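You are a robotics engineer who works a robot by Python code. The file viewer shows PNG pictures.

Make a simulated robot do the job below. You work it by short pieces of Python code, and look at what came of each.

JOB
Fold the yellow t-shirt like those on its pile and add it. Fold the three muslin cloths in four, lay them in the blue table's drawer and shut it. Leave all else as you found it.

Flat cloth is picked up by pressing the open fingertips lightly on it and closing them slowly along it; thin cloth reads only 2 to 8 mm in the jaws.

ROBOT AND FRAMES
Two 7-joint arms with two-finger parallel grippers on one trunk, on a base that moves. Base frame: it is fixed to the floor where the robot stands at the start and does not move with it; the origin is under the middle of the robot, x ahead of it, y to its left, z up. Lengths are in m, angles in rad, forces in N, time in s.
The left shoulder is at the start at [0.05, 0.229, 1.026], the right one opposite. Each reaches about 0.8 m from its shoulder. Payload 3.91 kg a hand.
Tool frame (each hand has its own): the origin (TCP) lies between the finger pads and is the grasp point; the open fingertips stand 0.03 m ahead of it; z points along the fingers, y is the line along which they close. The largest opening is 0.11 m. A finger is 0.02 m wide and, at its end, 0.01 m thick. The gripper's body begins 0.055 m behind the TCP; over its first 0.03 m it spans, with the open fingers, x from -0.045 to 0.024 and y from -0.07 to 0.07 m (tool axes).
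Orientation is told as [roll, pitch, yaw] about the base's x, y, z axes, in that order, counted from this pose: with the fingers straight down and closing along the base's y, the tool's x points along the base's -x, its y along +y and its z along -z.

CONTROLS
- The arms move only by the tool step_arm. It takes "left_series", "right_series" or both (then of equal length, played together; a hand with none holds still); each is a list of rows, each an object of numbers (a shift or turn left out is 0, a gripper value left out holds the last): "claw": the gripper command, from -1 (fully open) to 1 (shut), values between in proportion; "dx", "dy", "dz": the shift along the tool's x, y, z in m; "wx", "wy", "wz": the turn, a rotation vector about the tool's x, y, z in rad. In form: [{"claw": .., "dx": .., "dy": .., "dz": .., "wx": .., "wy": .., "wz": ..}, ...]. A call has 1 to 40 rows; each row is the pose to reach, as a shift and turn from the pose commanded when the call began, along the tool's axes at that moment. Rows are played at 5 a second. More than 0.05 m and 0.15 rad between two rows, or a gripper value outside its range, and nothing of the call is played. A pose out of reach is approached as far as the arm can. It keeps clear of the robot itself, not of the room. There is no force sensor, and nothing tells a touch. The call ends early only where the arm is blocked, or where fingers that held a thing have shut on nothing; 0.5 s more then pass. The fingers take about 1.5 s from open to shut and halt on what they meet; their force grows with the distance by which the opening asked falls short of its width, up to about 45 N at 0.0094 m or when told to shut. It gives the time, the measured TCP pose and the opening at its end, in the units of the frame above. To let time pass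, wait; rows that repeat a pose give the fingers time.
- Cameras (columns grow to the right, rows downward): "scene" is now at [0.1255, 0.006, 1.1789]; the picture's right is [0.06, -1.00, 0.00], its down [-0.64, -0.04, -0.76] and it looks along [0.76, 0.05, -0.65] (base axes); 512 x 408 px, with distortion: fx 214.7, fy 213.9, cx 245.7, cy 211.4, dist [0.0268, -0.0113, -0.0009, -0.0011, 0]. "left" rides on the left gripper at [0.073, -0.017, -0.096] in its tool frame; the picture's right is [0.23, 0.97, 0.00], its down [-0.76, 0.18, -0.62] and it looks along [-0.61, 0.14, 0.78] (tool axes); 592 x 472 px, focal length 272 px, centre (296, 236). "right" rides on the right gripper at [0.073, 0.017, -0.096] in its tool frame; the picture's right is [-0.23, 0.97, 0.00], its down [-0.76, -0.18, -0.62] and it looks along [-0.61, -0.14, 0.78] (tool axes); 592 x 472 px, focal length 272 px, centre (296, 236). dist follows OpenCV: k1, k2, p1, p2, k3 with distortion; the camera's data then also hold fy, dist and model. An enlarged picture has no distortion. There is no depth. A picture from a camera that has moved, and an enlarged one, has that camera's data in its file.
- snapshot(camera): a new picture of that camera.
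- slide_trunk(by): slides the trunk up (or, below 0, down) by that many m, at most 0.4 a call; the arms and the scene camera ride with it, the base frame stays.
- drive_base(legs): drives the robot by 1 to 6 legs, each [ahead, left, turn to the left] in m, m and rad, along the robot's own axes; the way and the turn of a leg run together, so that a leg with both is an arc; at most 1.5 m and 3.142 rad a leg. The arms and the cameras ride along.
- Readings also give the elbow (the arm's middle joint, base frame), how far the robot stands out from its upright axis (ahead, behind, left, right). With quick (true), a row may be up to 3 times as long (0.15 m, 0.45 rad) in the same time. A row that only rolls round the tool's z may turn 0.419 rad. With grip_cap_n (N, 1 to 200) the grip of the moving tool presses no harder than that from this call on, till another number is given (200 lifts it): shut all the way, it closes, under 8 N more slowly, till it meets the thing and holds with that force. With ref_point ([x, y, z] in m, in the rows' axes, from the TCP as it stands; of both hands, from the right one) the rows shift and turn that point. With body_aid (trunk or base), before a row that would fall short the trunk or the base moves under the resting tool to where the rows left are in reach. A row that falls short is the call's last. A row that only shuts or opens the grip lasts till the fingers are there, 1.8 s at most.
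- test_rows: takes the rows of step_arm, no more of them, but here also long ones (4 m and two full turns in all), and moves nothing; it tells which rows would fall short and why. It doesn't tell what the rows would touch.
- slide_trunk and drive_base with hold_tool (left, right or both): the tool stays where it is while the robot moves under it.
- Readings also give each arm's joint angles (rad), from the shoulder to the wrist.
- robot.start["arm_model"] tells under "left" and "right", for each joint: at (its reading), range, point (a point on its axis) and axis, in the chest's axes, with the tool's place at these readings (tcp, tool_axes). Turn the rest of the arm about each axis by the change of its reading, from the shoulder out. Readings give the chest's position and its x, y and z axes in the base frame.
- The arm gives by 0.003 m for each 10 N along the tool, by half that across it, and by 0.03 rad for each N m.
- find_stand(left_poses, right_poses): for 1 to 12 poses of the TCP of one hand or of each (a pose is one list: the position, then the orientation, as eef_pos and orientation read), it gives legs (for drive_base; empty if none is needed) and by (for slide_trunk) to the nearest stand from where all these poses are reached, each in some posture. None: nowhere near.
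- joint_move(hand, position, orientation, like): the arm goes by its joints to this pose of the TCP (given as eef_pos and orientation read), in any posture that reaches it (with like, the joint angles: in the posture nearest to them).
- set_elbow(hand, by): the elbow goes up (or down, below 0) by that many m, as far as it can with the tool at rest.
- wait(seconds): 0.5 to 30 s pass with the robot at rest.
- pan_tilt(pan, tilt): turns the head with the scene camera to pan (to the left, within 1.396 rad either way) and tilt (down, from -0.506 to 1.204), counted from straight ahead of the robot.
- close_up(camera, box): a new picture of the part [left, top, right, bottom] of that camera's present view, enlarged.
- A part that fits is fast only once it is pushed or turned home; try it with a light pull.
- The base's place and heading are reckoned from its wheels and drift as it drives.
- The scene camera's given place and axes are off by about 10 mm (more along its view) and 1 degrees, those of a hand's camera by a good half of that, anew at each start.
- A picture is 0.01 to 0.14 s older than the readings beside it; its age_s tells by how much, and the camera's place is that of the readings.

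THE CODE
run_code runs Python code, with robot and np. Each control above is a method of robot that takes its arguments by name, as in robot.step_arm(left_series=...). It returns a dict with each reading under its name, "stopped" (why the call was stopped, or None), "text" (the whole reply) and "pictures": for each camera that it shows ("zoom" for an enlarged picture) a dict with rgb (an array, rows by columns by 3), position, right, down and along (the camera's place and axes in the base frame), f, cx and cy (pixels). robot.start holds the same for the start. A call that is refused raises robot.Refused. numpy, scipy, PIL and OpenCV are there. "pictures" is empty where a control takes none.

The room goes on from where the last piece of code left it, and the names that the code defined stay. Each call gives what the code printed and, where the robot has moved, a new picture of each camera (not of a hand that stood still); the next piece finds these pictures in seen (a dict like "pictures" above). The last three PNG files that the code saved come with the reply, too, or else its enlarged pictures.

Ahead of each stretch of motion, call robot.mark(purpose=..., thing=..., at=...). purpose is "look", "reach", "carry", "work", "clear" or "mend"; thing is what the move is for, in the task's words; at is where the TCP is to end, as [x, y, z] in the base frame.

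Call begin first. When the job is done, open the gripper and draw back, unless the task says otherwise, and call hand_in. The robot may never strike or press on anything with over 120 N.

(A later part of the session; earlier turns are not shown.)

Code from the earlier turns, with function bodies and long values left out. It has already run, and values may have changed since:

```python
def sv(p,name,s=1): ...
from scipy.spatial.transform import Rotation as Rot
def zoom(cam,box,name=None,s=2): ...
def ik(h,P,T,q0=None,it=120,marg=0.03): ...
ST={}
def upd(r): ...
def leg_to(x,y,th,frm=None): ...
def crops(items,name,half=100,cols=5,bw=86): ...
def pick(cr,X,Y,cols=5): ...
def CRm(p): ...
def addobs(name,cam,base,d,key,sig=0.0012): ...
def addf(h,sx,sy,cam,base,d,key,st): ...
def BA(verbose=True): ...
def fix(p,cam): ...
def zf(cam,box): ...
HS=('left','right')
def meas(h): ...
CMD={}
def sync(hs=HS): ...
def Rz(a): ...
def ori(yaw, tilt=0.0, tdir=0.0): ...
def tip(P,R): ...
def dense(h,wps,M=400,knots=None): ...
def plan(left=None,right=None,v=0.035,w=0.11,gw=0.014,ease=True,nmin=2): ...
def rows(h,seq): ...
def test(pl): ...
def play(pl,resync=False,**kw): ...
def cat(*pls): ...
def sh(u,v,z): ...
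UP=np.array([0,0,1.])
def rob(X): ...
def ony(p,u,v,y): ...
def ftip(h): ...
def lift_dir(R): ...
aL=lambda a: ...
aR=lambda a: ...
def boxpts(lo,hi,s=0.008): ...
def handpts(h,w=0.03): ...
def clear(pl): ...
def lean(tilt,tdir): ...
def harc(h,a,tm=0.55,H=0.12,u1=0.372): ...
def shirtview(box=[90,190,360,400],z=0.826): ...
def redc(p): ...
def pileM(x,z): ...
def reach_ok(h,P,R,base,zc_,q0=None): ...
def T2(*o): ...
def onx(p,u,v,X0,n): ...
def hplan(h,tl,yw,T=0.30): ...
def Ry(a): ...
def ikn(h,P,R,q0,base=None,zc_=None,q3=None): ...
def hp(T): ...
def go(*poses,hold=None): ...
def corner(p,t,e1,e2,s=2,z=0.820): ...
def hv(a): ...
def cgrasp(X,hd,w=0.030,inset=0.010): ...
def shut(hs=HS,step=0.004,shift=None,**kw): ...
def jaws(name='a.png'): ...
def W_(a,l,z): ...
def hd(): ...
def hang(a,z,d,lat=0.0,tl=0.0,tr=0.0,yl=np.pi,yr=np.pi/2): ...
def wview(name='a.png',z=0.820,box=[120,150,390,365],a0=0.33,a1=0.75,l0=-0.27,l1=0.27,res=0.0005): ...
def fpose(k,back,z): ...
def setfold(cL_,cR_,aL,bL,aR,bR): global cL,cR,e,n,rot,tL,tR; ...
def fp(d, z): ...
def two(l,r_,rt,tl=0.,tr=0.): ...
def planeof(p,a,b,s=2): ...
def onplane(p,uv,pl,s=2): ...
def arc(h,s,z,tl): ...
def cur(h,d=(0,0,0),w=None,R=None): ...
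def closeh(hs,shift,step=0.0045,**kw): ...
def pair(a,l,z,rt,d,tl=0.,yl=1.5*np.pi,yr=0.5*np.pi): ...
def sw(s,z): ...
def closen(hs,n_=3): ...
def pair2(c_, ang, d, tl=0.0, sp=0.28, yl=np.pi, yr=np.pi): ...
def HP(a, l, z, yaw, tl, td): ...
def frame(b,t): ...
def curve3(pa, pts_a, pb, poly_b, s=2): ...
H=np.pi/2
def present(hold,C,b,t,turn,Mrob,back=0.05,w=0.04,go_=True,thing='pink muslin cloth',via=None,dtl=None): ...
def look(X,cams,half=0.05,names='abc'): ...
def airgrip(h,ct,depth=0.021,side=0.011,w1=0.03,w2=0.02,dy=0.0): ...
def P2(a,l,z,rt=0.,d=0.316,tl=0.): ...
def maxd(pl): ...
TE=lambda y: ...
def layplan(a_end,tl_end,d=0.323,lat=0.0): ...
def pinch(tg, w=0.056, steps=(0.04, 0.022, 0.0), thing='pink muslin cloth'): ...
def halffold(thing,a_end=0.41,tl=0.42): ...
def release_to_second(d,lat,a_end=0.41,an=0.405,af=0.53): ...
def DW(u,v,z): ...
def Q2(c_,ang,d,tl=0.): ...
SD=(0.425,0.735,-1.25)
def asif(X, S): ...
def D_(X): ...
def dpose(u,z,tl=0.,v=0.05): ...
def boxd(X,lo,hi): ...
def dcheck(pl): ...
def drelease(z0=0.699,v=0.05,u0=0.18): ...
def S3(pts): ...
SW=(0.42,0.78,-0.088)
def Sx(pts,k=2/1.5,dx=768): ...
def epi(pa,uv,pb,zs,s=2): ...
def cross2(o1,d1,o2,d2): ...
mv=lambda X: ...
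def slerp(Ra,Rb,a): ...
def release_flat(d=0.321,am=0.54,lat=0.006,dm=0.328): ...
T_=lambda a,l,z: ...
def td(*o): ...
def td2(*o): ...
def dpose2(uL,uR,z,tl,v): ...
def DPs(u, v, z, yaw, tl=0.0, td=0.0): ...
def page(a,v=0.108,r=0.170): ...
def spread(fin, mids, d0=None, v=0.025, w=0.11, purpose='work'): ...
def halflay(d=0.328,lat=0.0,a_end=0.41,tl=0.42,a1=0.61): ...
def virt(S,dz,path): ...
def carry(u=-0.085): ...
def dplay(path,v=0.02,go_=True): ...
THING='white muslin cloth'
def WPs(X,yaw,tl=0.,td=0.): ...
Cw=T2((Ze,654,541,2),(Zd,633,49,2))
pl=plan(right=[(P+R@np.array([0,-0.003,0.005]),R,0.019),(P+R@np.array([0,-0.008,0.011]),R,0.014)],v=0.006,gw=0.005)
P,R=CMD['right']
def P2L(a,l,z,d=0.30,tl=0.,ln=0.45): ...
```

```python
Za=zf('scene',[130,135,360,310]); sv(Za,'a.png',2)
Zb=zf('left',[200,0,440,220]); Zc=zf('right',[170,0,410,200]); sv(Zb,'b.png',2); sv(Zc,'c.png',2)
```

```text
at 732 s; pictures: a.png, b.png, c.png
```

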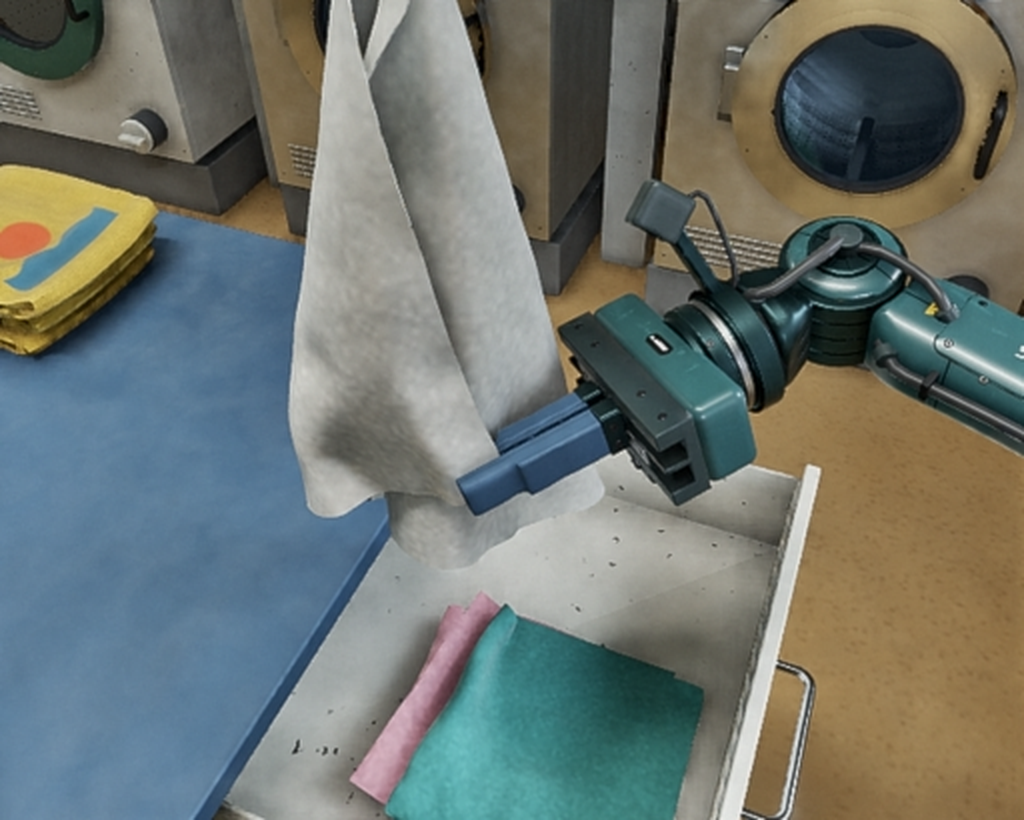

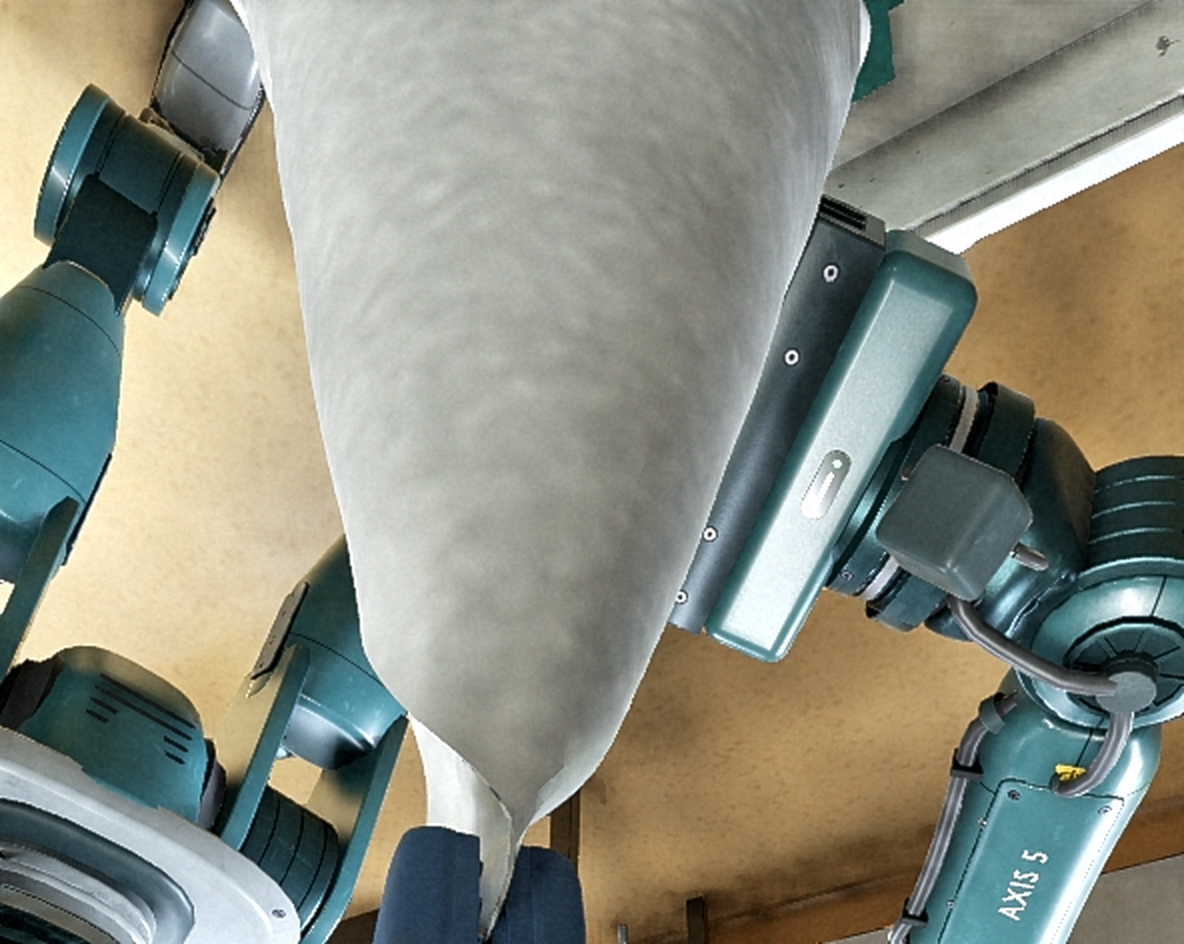

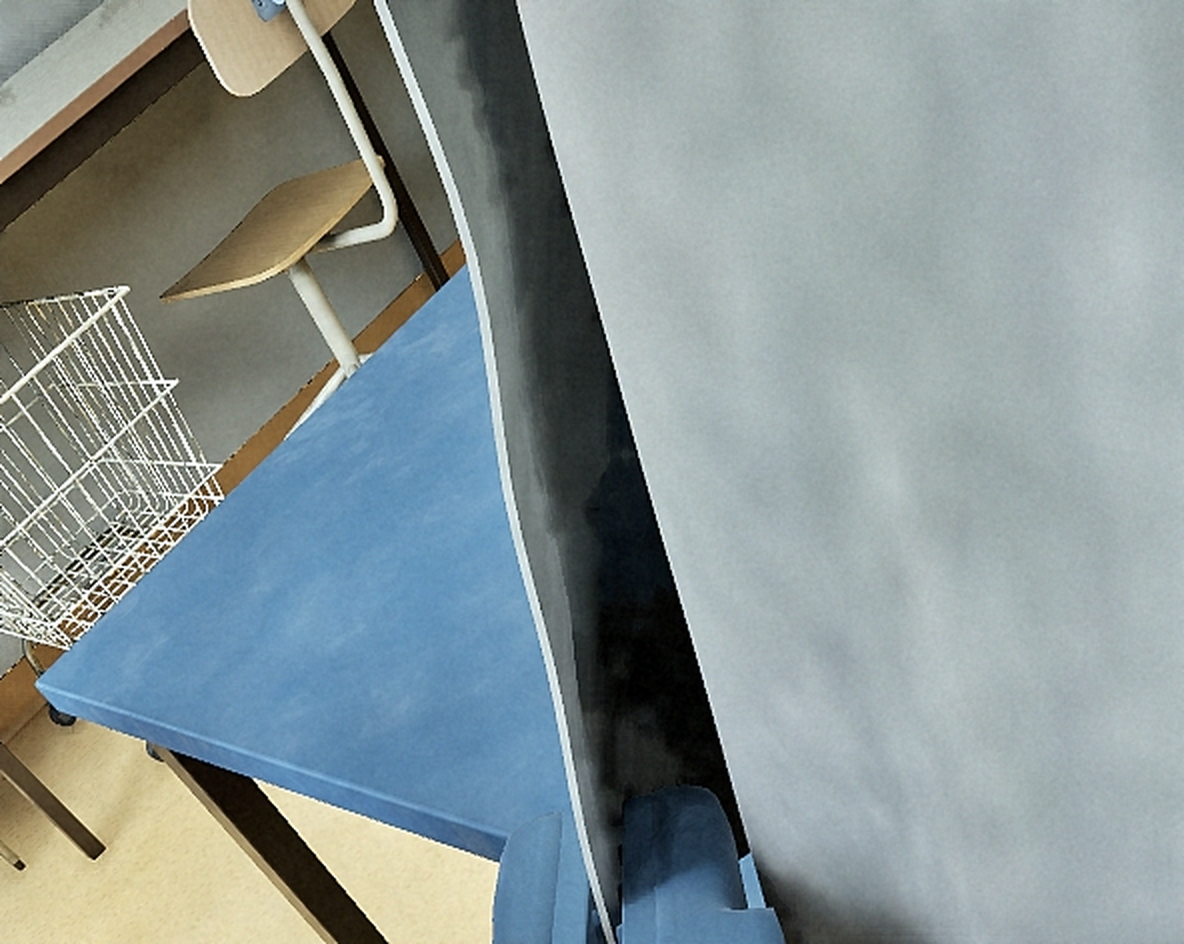

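```python
TS=(SW[0],SW[1],SW[2])
def TW(n,s,z): return np.array([TS[0],TS[1],0])+Rz(TS[2])@np.array([n,s,0])+z*UP
def T_f(X): return Rz(-TS[2])@(np.array(X)-np.array([TS[0],TS[1],0]))
def sidepose(s,z,tl,d=0.30,n0=0.375,xl=np.radians(100),ln=0.3):
    # far (left) hand: its camera side heads xl in the table frame; near (right) hand: camera toward the far hand
    Ra=ori(TS[2]+xl+np.pi,ln,TS[2]+xl+np.pi); Rb=ori(TS[2]-np.pi,tl,TS[2]+H)
    return (tip(TW(n0+d,s,z),Ra),Ra),(tip(TW(n0,s,z),Rb),Rb)
def asifP(PR,S):
    return asif(PR[0],S),Rz(hd()-S[2])@PR[1]
se=-0.165
LAY=[(se+0.245,1.19,0.25),(se+0.335,1.175,0.4),(se+0.305,1.135,0.4),(se+0.215,1.06,0.4),(se+0.115,0.96,0.4),(se+0.035,0.87,0.38),(se,0.835,0.38)]
def unwind(S,xl,ln,d=0.285):
    fin=[asifP(p,S) for p in sidepose(se+0.15,1.19,0.1,d,xl=xl,ln=ln)]
    el,er=[rob(p+0.03*R[:,2]) for p,R in fin]; fl,fr=rob(ftip('left')),rob(ftip('right'))
    RL0,RR0=CMD['left'][1],CMD['right'][1]; Lw=[];Rw=[]
    u0=(fl-fr)/np.linalg.norm(fl-fr); u1=(el-er)/np.linalg.norm(el-er); ax=np.cross(u0,u1); an=np.arctan2(np.linalg.norm(ax),u0@u1); ax/=np.linalg.norm(ax)
    c0=(fl+fr)/2; c1=(el+er)/2
    for s,sc,dz,al,ar,dd in [(0.15,0.15,0.0,0.5,0.15,0.268),(0.4,0.4,0.01,0.85,0.42,0.27),(0.72,0.72,0.015,1.0,0.75,0.276)]:
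        u_=Rot.from_rotvec(ax*an*s).apply(u0); c=c0+(c1-c0)*sc+dz*UP
        Ra=slerp(RL0,fin[0][1],al); Rb=slerp(RR0,fin[1][1],ar)
        Lw.append((tip(W_(*(c+dd/2*u_)),Ra),Ra,0.0)); Rw.append((tip(W_(*(c-dd/2*u_)),Rb),Rb,0.0))
    Lw.append((*fin[0],0.0)); Rw.append((*fin[1],0.0)); print('end',el,er)
    return Lw,Rw
for S,xl,ln in [((0.42,0.77,-0.79),np.radians(100),0.3),((0.42,0.77,-0.70),np.radians(100),0.3),((0.42,0.77,-0.79),np.radians(90),0.15)]:
    Lw,Rw=unwind(S,xl,ln)
    pl=plan(left=Lw,right=Rw,v=0.025,w=0.11); test(pl); clear(pl)
    for s,z,tl in LAY:
        a,b=[asifP(p,S) for p in sidepose(s,z,tl,xl=xl,ln=ln)]; Lw.append((*a,0.0)); Rw.append((*b,0.0))
    pl=plan(left=Lw,right=Rw,v=0.04,w=0.14); test(pl); clear(pl)
```

```text
end [0.5065 0.4218 1.19  ] [0.2889 0.2377 1.19  ]
27 rows: right hand would fall short: row 26, 27 (row 26: joint 2 at its end (1 is at the shoulder); short by 0.004 m and 0.017 rad; no clear posture reaches the last pose from here; it does with the base 0.0 m ahead and 0.1 to the left; it does with the tool turned by [0.436, -0.279, 0.0] rad about the base axes; with body_aid the robot looks for a place from which the rows are in reach)
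hand-hand min 0.114 (end 0.114), lowest body z 0.988
39 rows: right hand would fall short: row 21, 22, 23, 24, 25, 26, 27, 28, 29, 30 (row 21: joint 2 at its end (1 is at the shoulder); short by 0.019 m and 0.052 rad; another posture of the arm reaches the last pose; with body_aid the robot looks for a place from which the rows are in reach)
hand-hand min 0.114 (end 0.134), lowest body z 0.889
end [0.5424 0.3745 1.19  ] [0.3091 0.2108 1.19  ]
26 rows: every row is in reach
hand-hand min 0.114 (end 0.114), lowest body z 0.988
39 rows: right hand would fall short: row 22, 23, 24, 25, 26, 27, 28, 29 (row 22: joint 2 at its end (1 is at the shoulder); short by 0.035 m and 0.052 rad; another posture of the arm reaches the last pose; with body_aid the robot looks for a place from which the rows are in reach)
hand-hand min 0.113 (end 0.134), lowest body z 0.889
end [0.5065 0.4218 1.19  ] [0.2889 0.2377 1.19  ]
26 rows: right hand would fall short: row 25, 26 (row 25: joint 2 at its end (1 is at the shoulder); short by 0.004 m and 0.017 rad; no clear posture reaches the last pose from here; it does with the base 0.0 m ahead and 0.1 to the left; it does with the tool turned by [0.436, -0.279, 0.0] rad about the base axes; with body_aid the robot looks for a place from which the rows are in reach)
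hand-hand min 0.115 (end 0.115), lowest body z 0.988
38 rows: right hand would fall short: row 20, 21, 22, 23, 24, 25, 26, 27, 28, 29 (row 20: joint 2 at its end (1 is at the shoulder); short by 0.02 m and 0.052 rad; another posture of the arm reaches the last pose; with body_aid the robot looks for a place from which the rows are in reach)
hand-hand min 0.114 (end 0.130), lowest body z 0.889
at 732 s; pictures: scene
```

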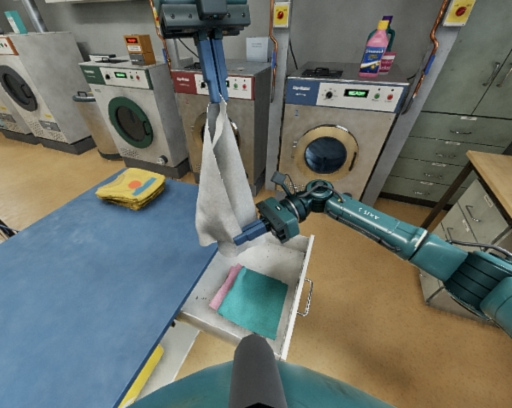

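```python
import inspect
from PIL import Image
for c in ['scene','left','right']:
    r=robot.snapshot(camera=c); p=r['pictures'][c]
    im=Image.fromarray(np.asarray(p['rgb']).astype('uint8')); im=im.resize((im.width*2,im.height*2),Image.LANCZOS); im.save(f'/tmp/n_{c}.png') if False else im.save(f'n_{c}.png')
print(ST)
```

```text
{'stopped': None, 't': 730.5, 'left_eef_pos': [0.604, 0.2834, 1.3198], 'left_orientation': [0.002, -0.302, 2.309], 'left_gripper_width': 0.0018, 'left_joint angles': [2.307, 0.024, -2.208, 0.801, -0.387, 1.874, 1.11], 'left_elbow': [0.7189, 0.525, 1.438], 'right_eef_pos': [0.5562, 0.3173, 1.0309], 'right_orientation': [-0.642, 1.262, -3.103], 'right_gripper_width': 0.0018, 'right_joint angles': [0.939, 0.49, -1.094, 1.391, -0.834, 1.239, -1.264], 'right_elbow': [0.1631, 0.361, 1.0791], 'trunk travel left (down, up)': [-0.457, 0.046], 'robot x, y, heading': [0.4256, 0.74, -1.269], 'stands out': [0.6, 0.3, 0.3, 0.43], 'chest position': [0.4241, 0.7364, 1.238], 'chest axes': [[0.2918, -0.9565, 0.0], [0.9565, 0.2918, 0.0], [0.0, 0.0, 1.0]], 'head pan, tilt': [0.002, 0.719], "left joints allow a turn about the tool's z of": [4.189, -1.92], "right joints allow a turn about the tool's z of": [5.061, -1.92], 'stopped in leg 1': "the robot was blocked (the scanner: something stands in the base's way); the commanded pose is now the measured one"}
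at 732 s; pictures: n_scene.png, n_left.png, n_right.png
```

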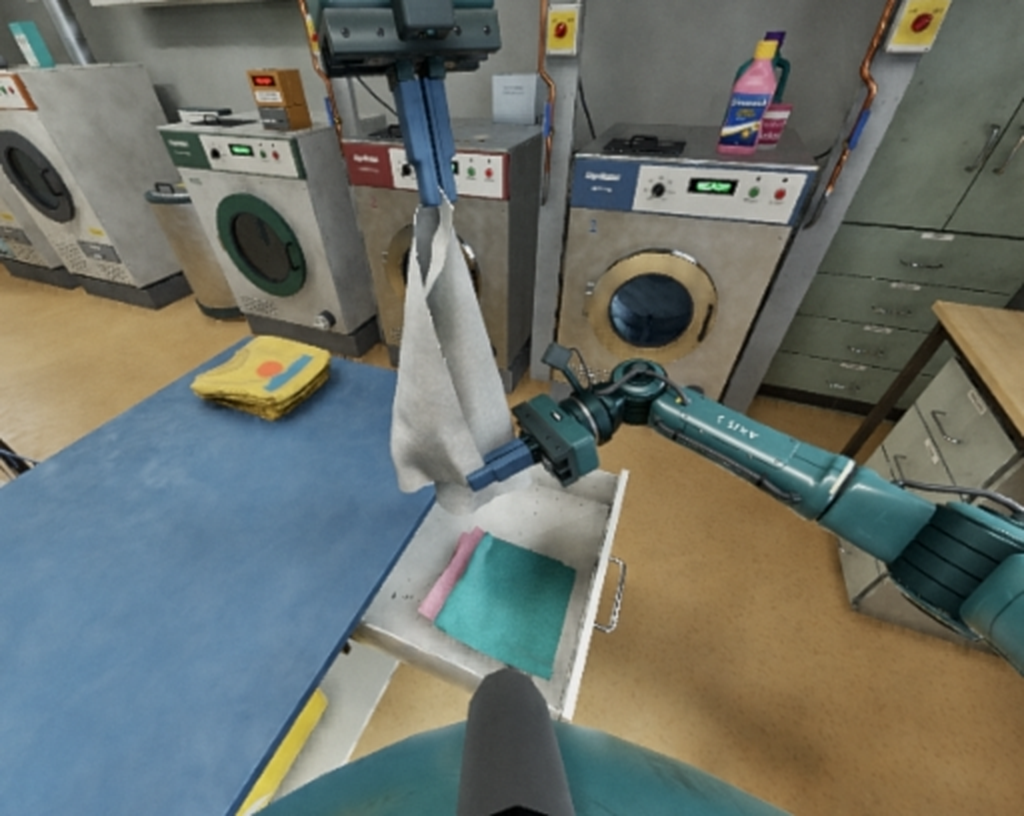

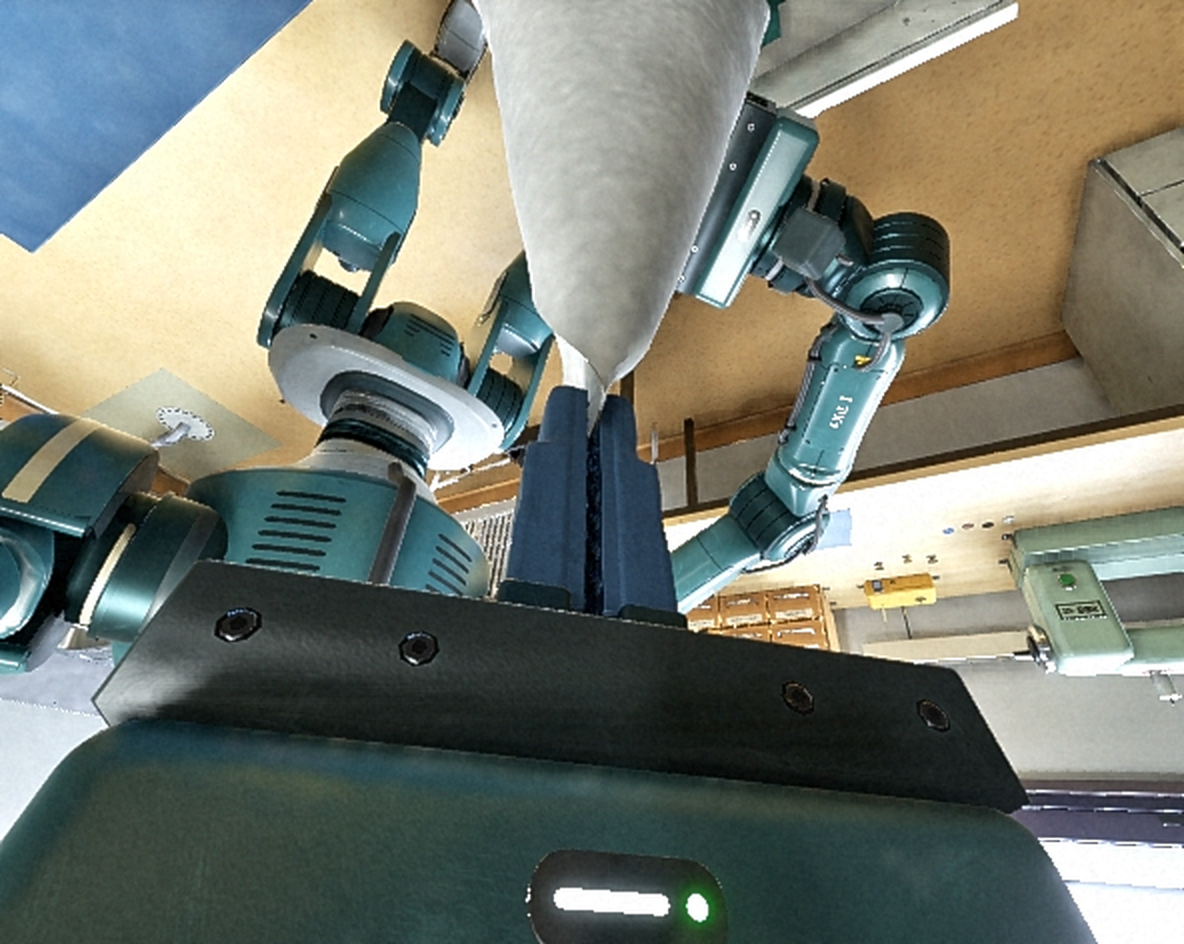

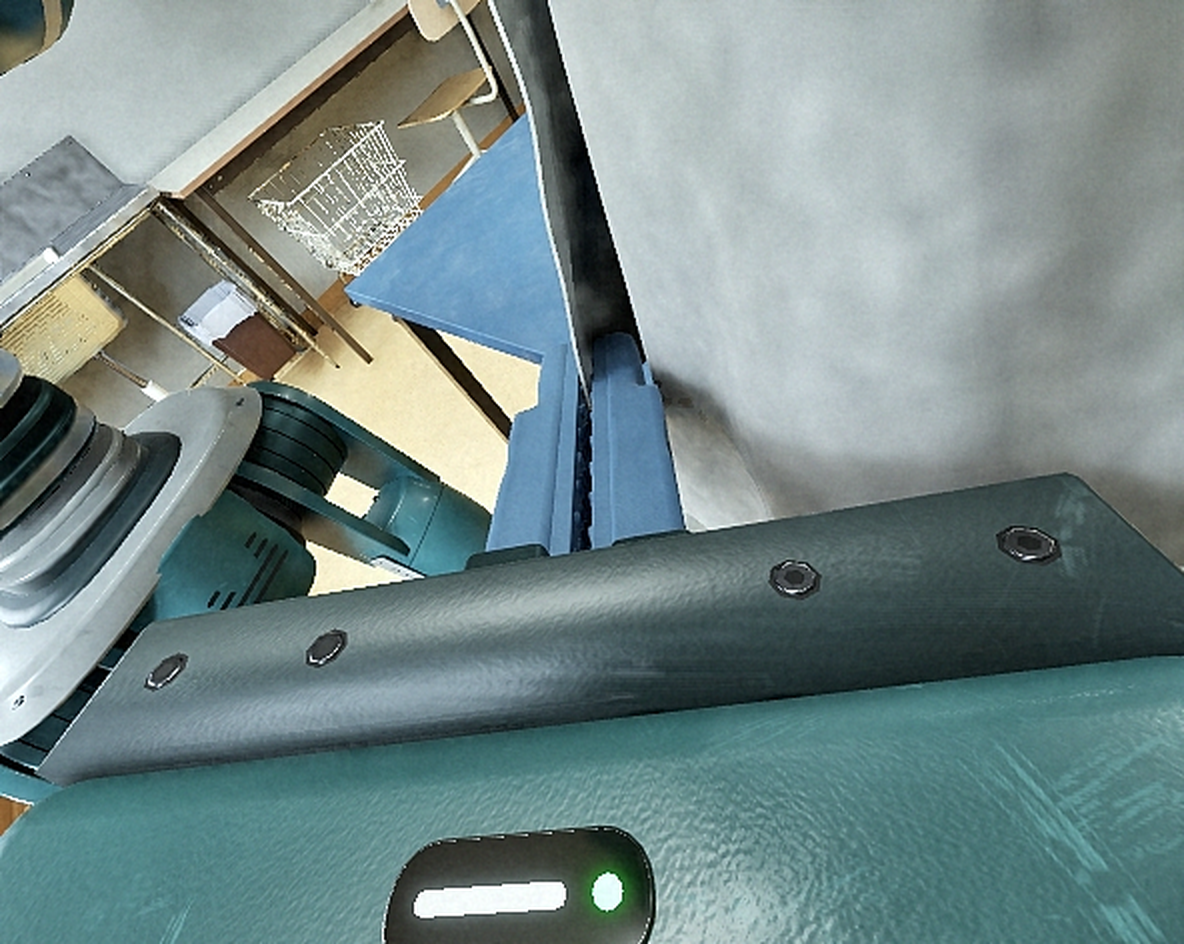

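```python
p=zoom('scene',[185,85,265,165],'a.png',2)
p=zoom('scene',[170,100,300,270],'b.png',2)
print(TS, se, SD, SW)
```

```text
(0.42, 0.78, -0.088) -0.165 (0.425, 0.735, -1.25) (0.42, 0.78, -0.088)
at 732 s; pictures: a.png, b.png
```

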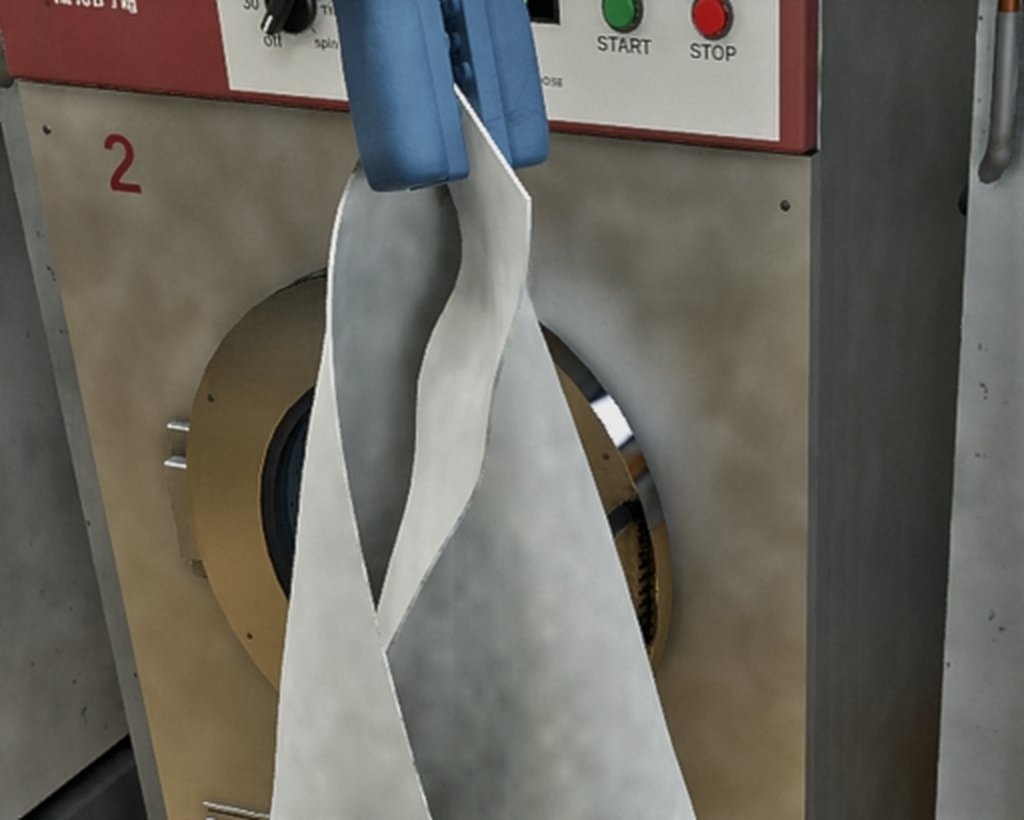

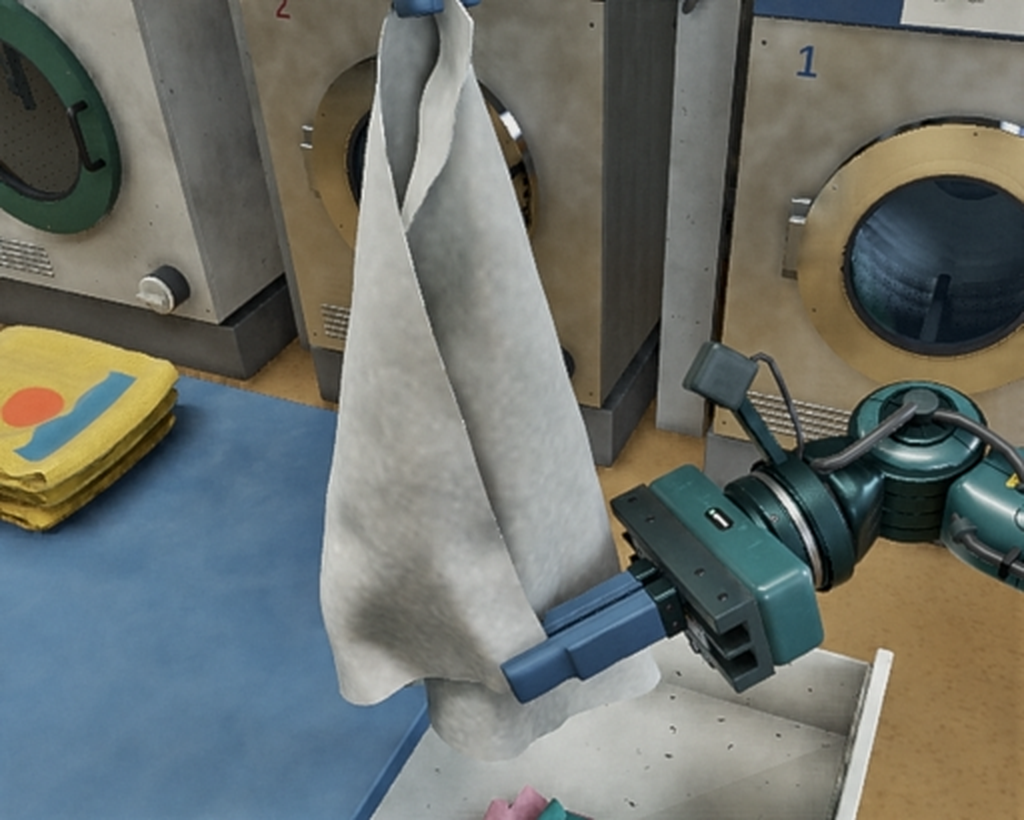

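```python
def trial(S,xl=np.radians(100),ln=0.3,d=0.295,n0=0.375,ds=0.0,verbose=False):
    Lw,Rw=unwind(S,xl,ln)
    for s,z,tl in LAY:
        a,b=[asifP(p,S) for p in sidepose(s+ds,z,tl,d,n0,xl,ln)]
        Lw.append((*a,0.0)); Rw.append((*b,0.0))
    pl=plan(left=Lw,right=Rw,v=0.03,w=0.12); r=test(pl); clear(pl); print('maxd',maxd(pl)); return pl
for S in [(0.43,0.86,-0.70),(0.43,0.86,-0.6),(0.43,0.82,-0.55),(0.43,0.90,-0.7)]:
    print('---',S); pl=trial(S)
```

```text
--- (0.43, 0.86, -0.7)
end [0.5927 0.2993 1.19  ] [0.3594 0.1355 1.19  ]
46 rows: left hand would fall short: row 40 (row 40: the arm is stretched; short by 0.009 m and 0.0 rad; the last pose is in reach with the trunk moved by -0.05 m; with body_aid the robot looks for a place from which the rows are in reach)
right hand would fall short: row 24, 25 (row 24: joint 2 at its end (1 is at the shoulder); short by 0.009 m and 0.017 rad; another posture of the arm reaches the last pose; with body_aid the robot looks for a place from which the rows are in reach)
hand-hand min 0.113 (end 0.129), lowest body z 0.889
maxd 0.29567865982316704
--- (0.43, 0.86, -0.6)
end [0.6196 0.2386 1.19  ] [0.3712 0.099  1.19  ]
45 rows: left hand would fall short: row 38, 39, 40 (row 38: joint 4 at its end (1 is at the shoulder); short by 0.011 m and 0.0 rad; the last pose is in reach with the trunk moved by -0.15 m; with body_aid the robot looks for a place from which the rows are in reach)
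hand-hand min 0.113 (end 0.129), lowest body z 0.889
maxd 0.29567377121162614
--- (0.43, 0.82, -0.55)
end [0.6099 0.2414 1.19  ] [0.3548 0.1144 1.19  ]
45 rows: left hand would fall short: row 39, 40 (row 39: the arm is stretched; short by 0.014 m and 0.0 rad; the last pose is in reach with the trunk moved by -0.05 m; with body_aid the robot looks for a place from which the rows are in reach)
hand-hand min 0.113 (end 0.129), lowest body z 0.889
maxd 0.2956956128852719
--- (0.43, 0.9, -0.7)
end [0.6185 0.2687 1.19  ] [0.3852 0.1049 1.19  ]
46 rows: left hand would fall short: row 38, 39, 40 (row 38: the arm is stretched; short by 0.016 m and 0.0 rad; no clear posture reaches the last pose from here; it does with the base 0.1 m ahead and 0.0 to the left; with body_aid the robot looks for a place from which the rows are in reach)
hand-hand min 0.114 (end 0.129), lowest body z 0.889
maxd 0.295678659823167
at 732 s; pictures: scene
```

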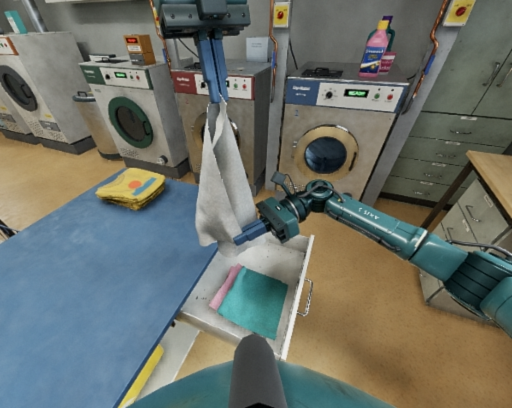

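```python
def up_(PR,dz): return PR[0]+dz*UP,PR[1]
def unwind2(S,xl,ln,dz,d=0.285,s0=None,n0=0.375,z0=1.19):
    fin=[up_(asifP(p,S),dz) for p in sidepose(s0,z0,0.15,d,n0,xl=xl,ln=ln)]
    el,er=[rob(p+0.03*R[:,2]) for p,R in fin]; fl,fr=rob(ftip('left')),rob(ftip('right'))
    RL0,RR0=CMD['left'][1],CMD['right'][1]; Lw=[];Rw=[]
    u0=(fl-fr)/np.linalg.norm(fl-fr); u1=(el-er)/np.linalg.norm(el-er); ax=np.cross(u0,u1); an=np.arctan2(np.linalg.norm(ax),u0@u1); ax/=np.linalg.norm(ax)
    c0=(fl+fr)/2; c1=(el+er)/2
    for s,sc,zl,al,ar,dd in [(0.15,0.08,1.295,0.5,0.15,0.268),(0.4,0.25,1.305,0.85,0.42,0.27),(0.72,0.6,1.29,1.0,0.75,0.276)]:
        u_=Rot.from_rotvec(ax*an*s).apply(u0); c=c0+(c1-c0)*sc; c[2]=zl-dd/2*u_[2]
        Ra=slerp(RL0,fin[0][1],al); Rb=slerp(RR0,fin[1][1],ar)
        Lw.append((tip(W_(*(c+dd/2*u_)),Ra),Ra,0.0)); Rw.append((tip(W_(*(c-dd/2*u_)),Rb),Rb,0.0))
        print('  ',c+dd/2*u_,c-dd/2*u_,'world',W_(*(c+dd/2*u_)),W_(*(c-dd/2*u_)))
    Lw.append((*fin[0],0.0)); Rw.append((*fin[1],0.0)); print('end',el,er)
    return Lw,Rw
def trial(S,dz=0.05,xl=np.radians(100),ln=0.3,d=0.295,n0=0.375,ds=0.0):
    Lw,Rw=unwind2(S,xl,ln,dz,s0=se+0.17+ds,n0=n0)
    for s,z,tl in LAY:
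        a,b=[up_(asifP(p,S),dz) for p in sidepose(s+ds,z,tl,d,n0,xl,ln)]
        Lw.append((*a,0.0)); Rw.append((*b,0.0))
    pl=plan(left=Lw,right=Rw,v=0.03,w=0.12); r=test(pl); clear(pl); print('maxd',maxd(pl)); return pl
for S in [(0.43,0.82,-0.55),(0.43,0.84,-0.6),(0.43,0.81,-0.5)]:
    print('---',S); pl=trial(S)
```

```text
--- (0.43, 0.82, -0.55)
   [0.5051 0.056  1.295 ] [0.4086 0.0266 1.0467] world [0.6292 0.2744 1.295 ] [0.5725 0.3578 1.0467]
   [0.5435 0.104  1.305 ] [0.3762 0.0358 1.1044] world [0.6864 0.2519 1.305 ] [0.5716 0.3914 1.1044]
   [0.5819 0.1823 1.29  ] [0.3505 0.075  1.1848] world [0.7726 0.2386 1.29  ] [0.6014 0.4277 1.1848]
end [0.601  0.2593 1.24  ] [0.3458 0.1323 1.24  ]
44 rows: right hand would fall short: row 25 (row 25: the arm would meet the robot's body; short by 0.017 m and 0.035 rad; another posture of the arm reaches the last pose; with body_aid the robot looks for a place from which the rows are in reach)
hand-hand min 0.114 (end 0.129), lowest body z 0.939
maxd 0.2958995424730845
--- (0.43, 0.84, -0.6)
   [0.5046 0.0578 1.295 ] [0.4092 0.0259 1.0466] world [0.6308 0.2754 1.295 ] [0.572  0.3569 1.0466]
   [0.5422 0.109  1.305 ] [0.3781 0.0342 1.1041] world [0.6908 0.2547 1.305 ] [0.5706 0.3892 1.1041]
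   [0.5798 0.1918 1.29  ] [0.3537 0.0738 1.1846] world [0.781  0.2434 1.29  ] [0.6012 0.4243 1.1846]
end [0.5985 0.2725 1.24  ] [0.3501 0.1329 1.24  ]
45 rows: right hand would fall short: row 25 (row 25: the arm would meet the robot's body; short by 0.016 m and 0.035 rad; another posture of the arm reaches the last pose; with body_aid the robot looks for a place from which the rows are in reach)
hand-hand min 0.114 (end 0.129), lowest body z 0.939
maxd 0.2959016098554102
--- (0.43, 0.81, -0.5)
   [0.506  0.0535 1.295 ] [0.4084 0.0267 1.0469] world [0.6271 0.2728 1.295 ] [0.5725 0.358  1.0469]
   [0.5461 0.0968 1.305 ] [0.3759 0.0353 1.1046] world [0.6804 0.2474 1.305 ] [0.5711 0.3916 1.1046]
   [0.587  0.1678 1.29  ] [0.3507 0.0713 1.1849] world [0.7603 0.2294 1.29  ] [0.5979 0.4263 1.1849]
end [0.6084 0.2378 1.24  ] [0.3472 0.1236 1.24  ]
44 rows: left hand would fall short: row 40 (row 40: joint 4 at its end (1 is at the shoulder); short by 0.011 m and 0.0 rad; the last pose is in reach with the trunk moved by -0.05 m; with body_aid the robot looks for a place from which the rows are in reach)
hand-hand min 0.113 (end 0.129), lowest body z 0.939
maxd 0.29593083384085084
at 732 s; pictures: scene
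```

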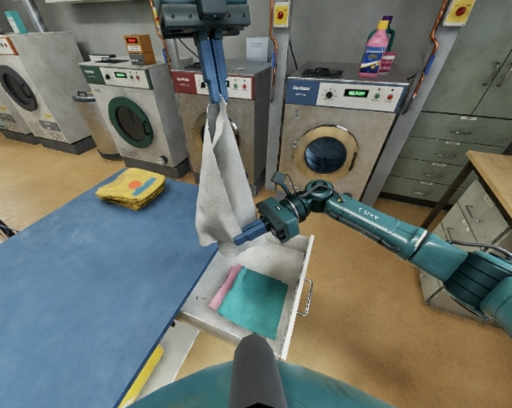

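```python
S_=(0.43,0.83,-0.56)
Lw,Rw=unwind2(S_,np.radians(100),0.3,0.05,d=0.282,s0=-0.07)
pl=plan(left=Lw,right=Rw,v=0.025,w=0.11); r=test(pl); c_=clear(pl); print(maxd(pl))
if 'every row' in r['text'] and c_>0.05:
    robot.mark(purpose='work',thing=THING,at=list(Lw[-1][0])); play(pl)
    zoom('scene',[110,60,330,290],'a.png',2)
```

```text
[0.5079 0.0506 1.295 ] [0.4116 0.0207 1.0467] world [0.6248 0.2701 1.295 ] [0.5677 0.3532 1.0467]
   [0.5523 0.0868 1.305 ] [0.3856 0.0173 1.1043] world [0.6727 0.2385 1.305 ] [0.5567 0.377  1.1043]
   [0.6031 0.1406 1.29  ] [0.3726 0.0312 1.1847] world [0.7391 0.206  1.29  ] [0.5661 0.3935 1.1847]
end [0.6351 0.1887 1.24  ] [0.3839 0.0605 1.24  ]
25 rows: every row is in reach
hand-hand min 0.112 (end 0.112), lowest body z 0.988
0.2820000000000002
left pos [0.8011 0.1967 1.2694] err [ 0.0014 -0.0002  0.0007] rot [ 0.0017  0.0023 -0.0006] w 0.0018 q [2.149, 0.337, -2.175, 0.738, -0.754, 1.491, 2.517] elb [0.8151, 0.5359, 1.391]
right pos [0.594  0.3888 1.2708] err [-0.0003  0.0005  0.0011] rot [0.     0.0028 0.0014] w 0.0018 q [2.059, 0.117, -1.464, 1.421, -1.012, 1.674, 0.918] elb [0.2831, 0.356, 1.3852]
t 736.9 chest [0.424, 0.7365, 1.2373]
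at 737 s; pictures: scene, right, left, a.png
```

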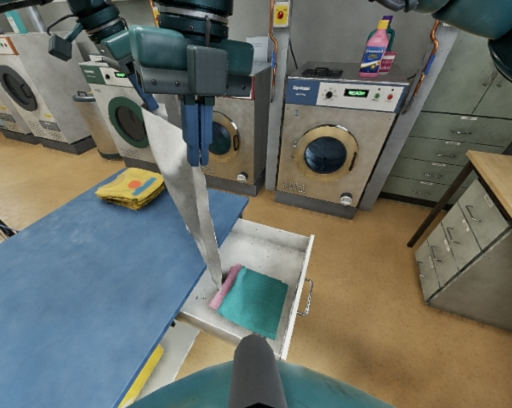

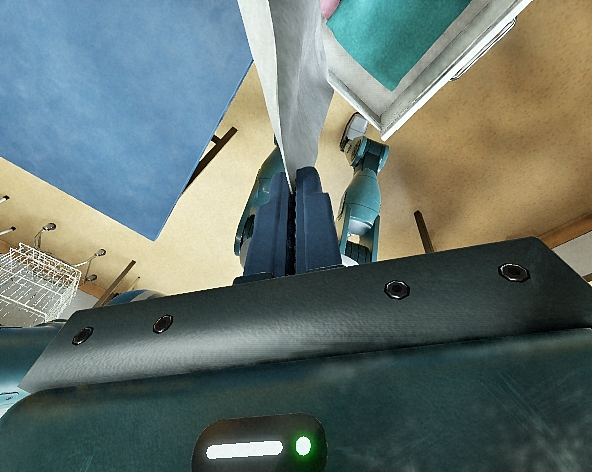

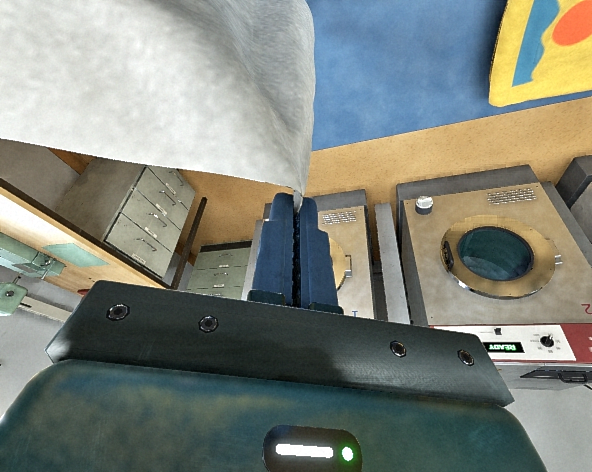

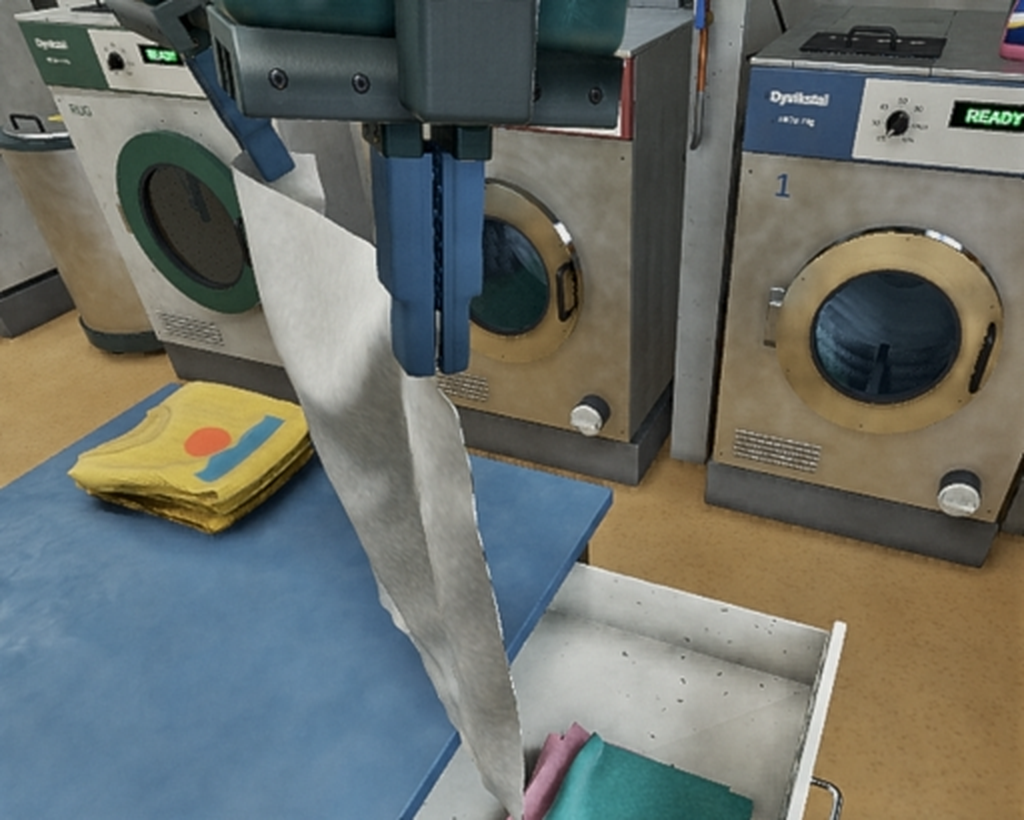

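```python
LAY2=[(0.07,1.19,0.25),(0.155,1.175,0.35),(0.13,1.135,0.38),(0.045,1.06,0.4),(-0.05,0.96,0.4),(-0.13,0.87,0.38),(-0.165,0.835,0.38)]
def trial2(S,dz=0.05,xl=np.radians(118),ln=0.25,d=0.292,n0=0.378,ds=0.0):
    Lw=[];Rw=[]
    for s,z,tl in LAY2:
        a,b=[up_(asifP(p,S),dz) for p in sidepose(s+ds,z,tl,d,n0,xl,ln)]
        Lw.append((*a,0.0)); Rw.append((*b,0.0))
    pl=plan(left=Lw,right=Rw,v=0.03,w=0.12); r=test(pl); clear(pl); print('maxd',maxd(pl)); return pl
for S,dz in [((0.43,0.82,-0.53),0.05),((0.43,0.82,-0.5),0.08),((0.43,0.80,-0.47),0.08),((0.43,0.83,-0.56),0.05)]:
    print('---',S,dz); pl=trial2(S,dz)
zoom('left',[150,0,450,240],'a.png',2); zoom('right',[170,0,420,220],'b.png',2)
```

```text
--- (0.43, 0.82, -0.53) 0.05
25 rows: every row is in reach
hand-hand min 0.113 (end 0.119), lowest body z 0.939
maxd 0.29233962645356004
--- (0.43, 0.82, -0.5) 0.08
25 rows: left hand would fall short: row 25 (row 25: the arm is stretched; short by 0.004 m and 0.0 rad; the last pose is in reach with the trunk moved by -0.05 m; with body_aid the robot looks for a place from which the rows are in reach)
hand-hand min 0.112 (end 0.119), lowest body z 0.969
maxd 0.2924581684916984
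--- (0.43, 0.8, -0.47) 0.08
25 rows: right hand would fall short: row 8 (row 8: the arm would meet the robot's body; short by 0.009 m and 0.017 rad; another posture of the arm reaches the last pose; with body_aid the robot looks for a place from which the rows are in reach)
hand-hand min 0.112 (end 0.119), lowest body z 0.969
maxd 0.2923841144844033
--- (0.43, 0.83, -0.56) 0.05
25 rows: every row is in reach
hand-hand min 0.113 (end 0.119), lowest body z 0.939
maxd 0.2922865106250429
at 739 s; pictures: scene, a.png, b.png
```

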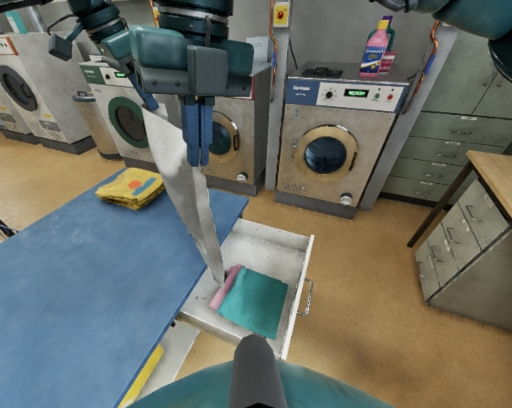

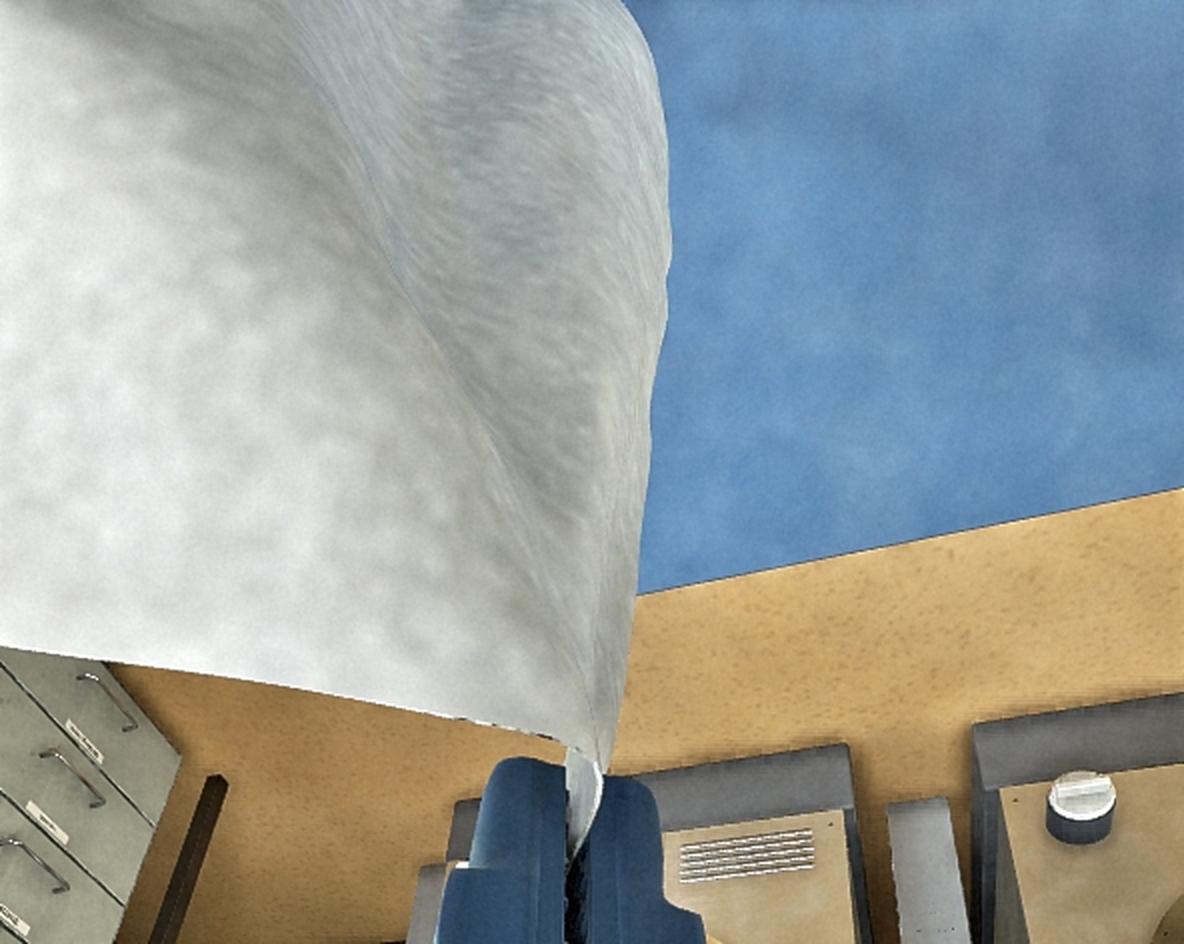

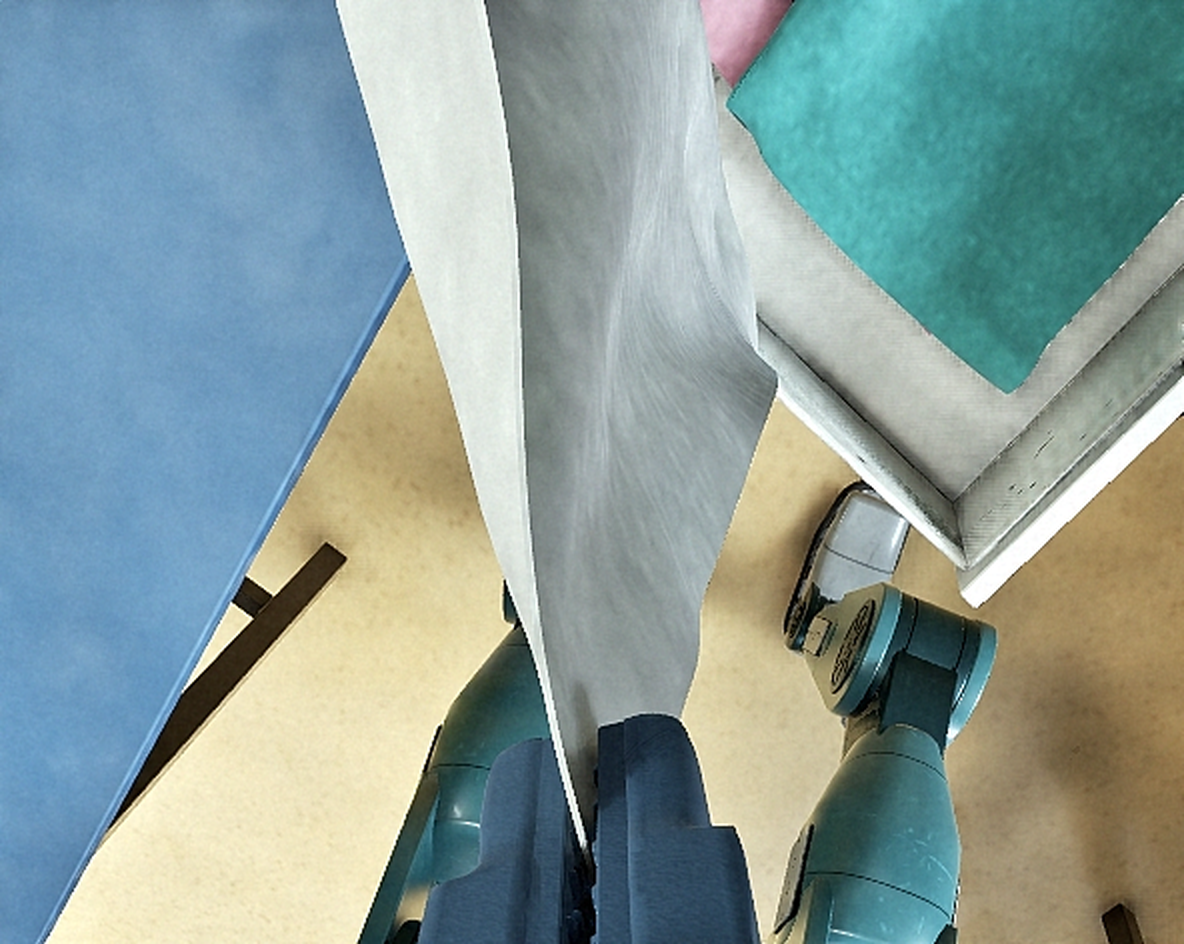

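```python
S_=(0.43,0.825,-0.545); XL=np.radians(118)
robot.mark(purpose='carry',thing=THING,at=list(sidepose(-0.165,0.835,0.38,0.292,0.378,XL,0.25)[1][0]))
go(S_)
upd(robot.slide_trunk(by=-0.05)); sync(); print(ST['chest position'])
print([T_f(ftip(h)) for h in HS])
wp=[sidepose(s,z,tl,0.292,0.378,XL,0.25) for s,z,tl in LAY2]
pl=plan(left=[(*w[0],0.0) for w in wp],right=[(*w[1],0.0) for w in wp],v=0.027,w=0.11); r=test(pl); c_=clear(pl); print(maxd(pl))
zoom('scene',[110,60,330,290],'a.png',2)
```

```text
None [0.4275, 0.8203, -0.533] t 741.6
[0.4284, 0.8227, 1.1873]
[array([ 0.6582, -0.0548,  1.1914]), array([ 0.3751, -0.0626,  1.1914])]
27 rows: left hand would fall short: row 26, 27 (row 26: joint 4 at its end (1 is at the shoulder); short by 0.005 m and 0.0 rad; the last pose is in reach with the trunk moved by -0.05 m; with body_aid the robot looks for a place from which the rows are in reach)
hand-hand min 0.113 (end 0.119), lowest body z 0.889
0.2922045709142305
at 743 s; pictures: scene, right, left, a.png
```

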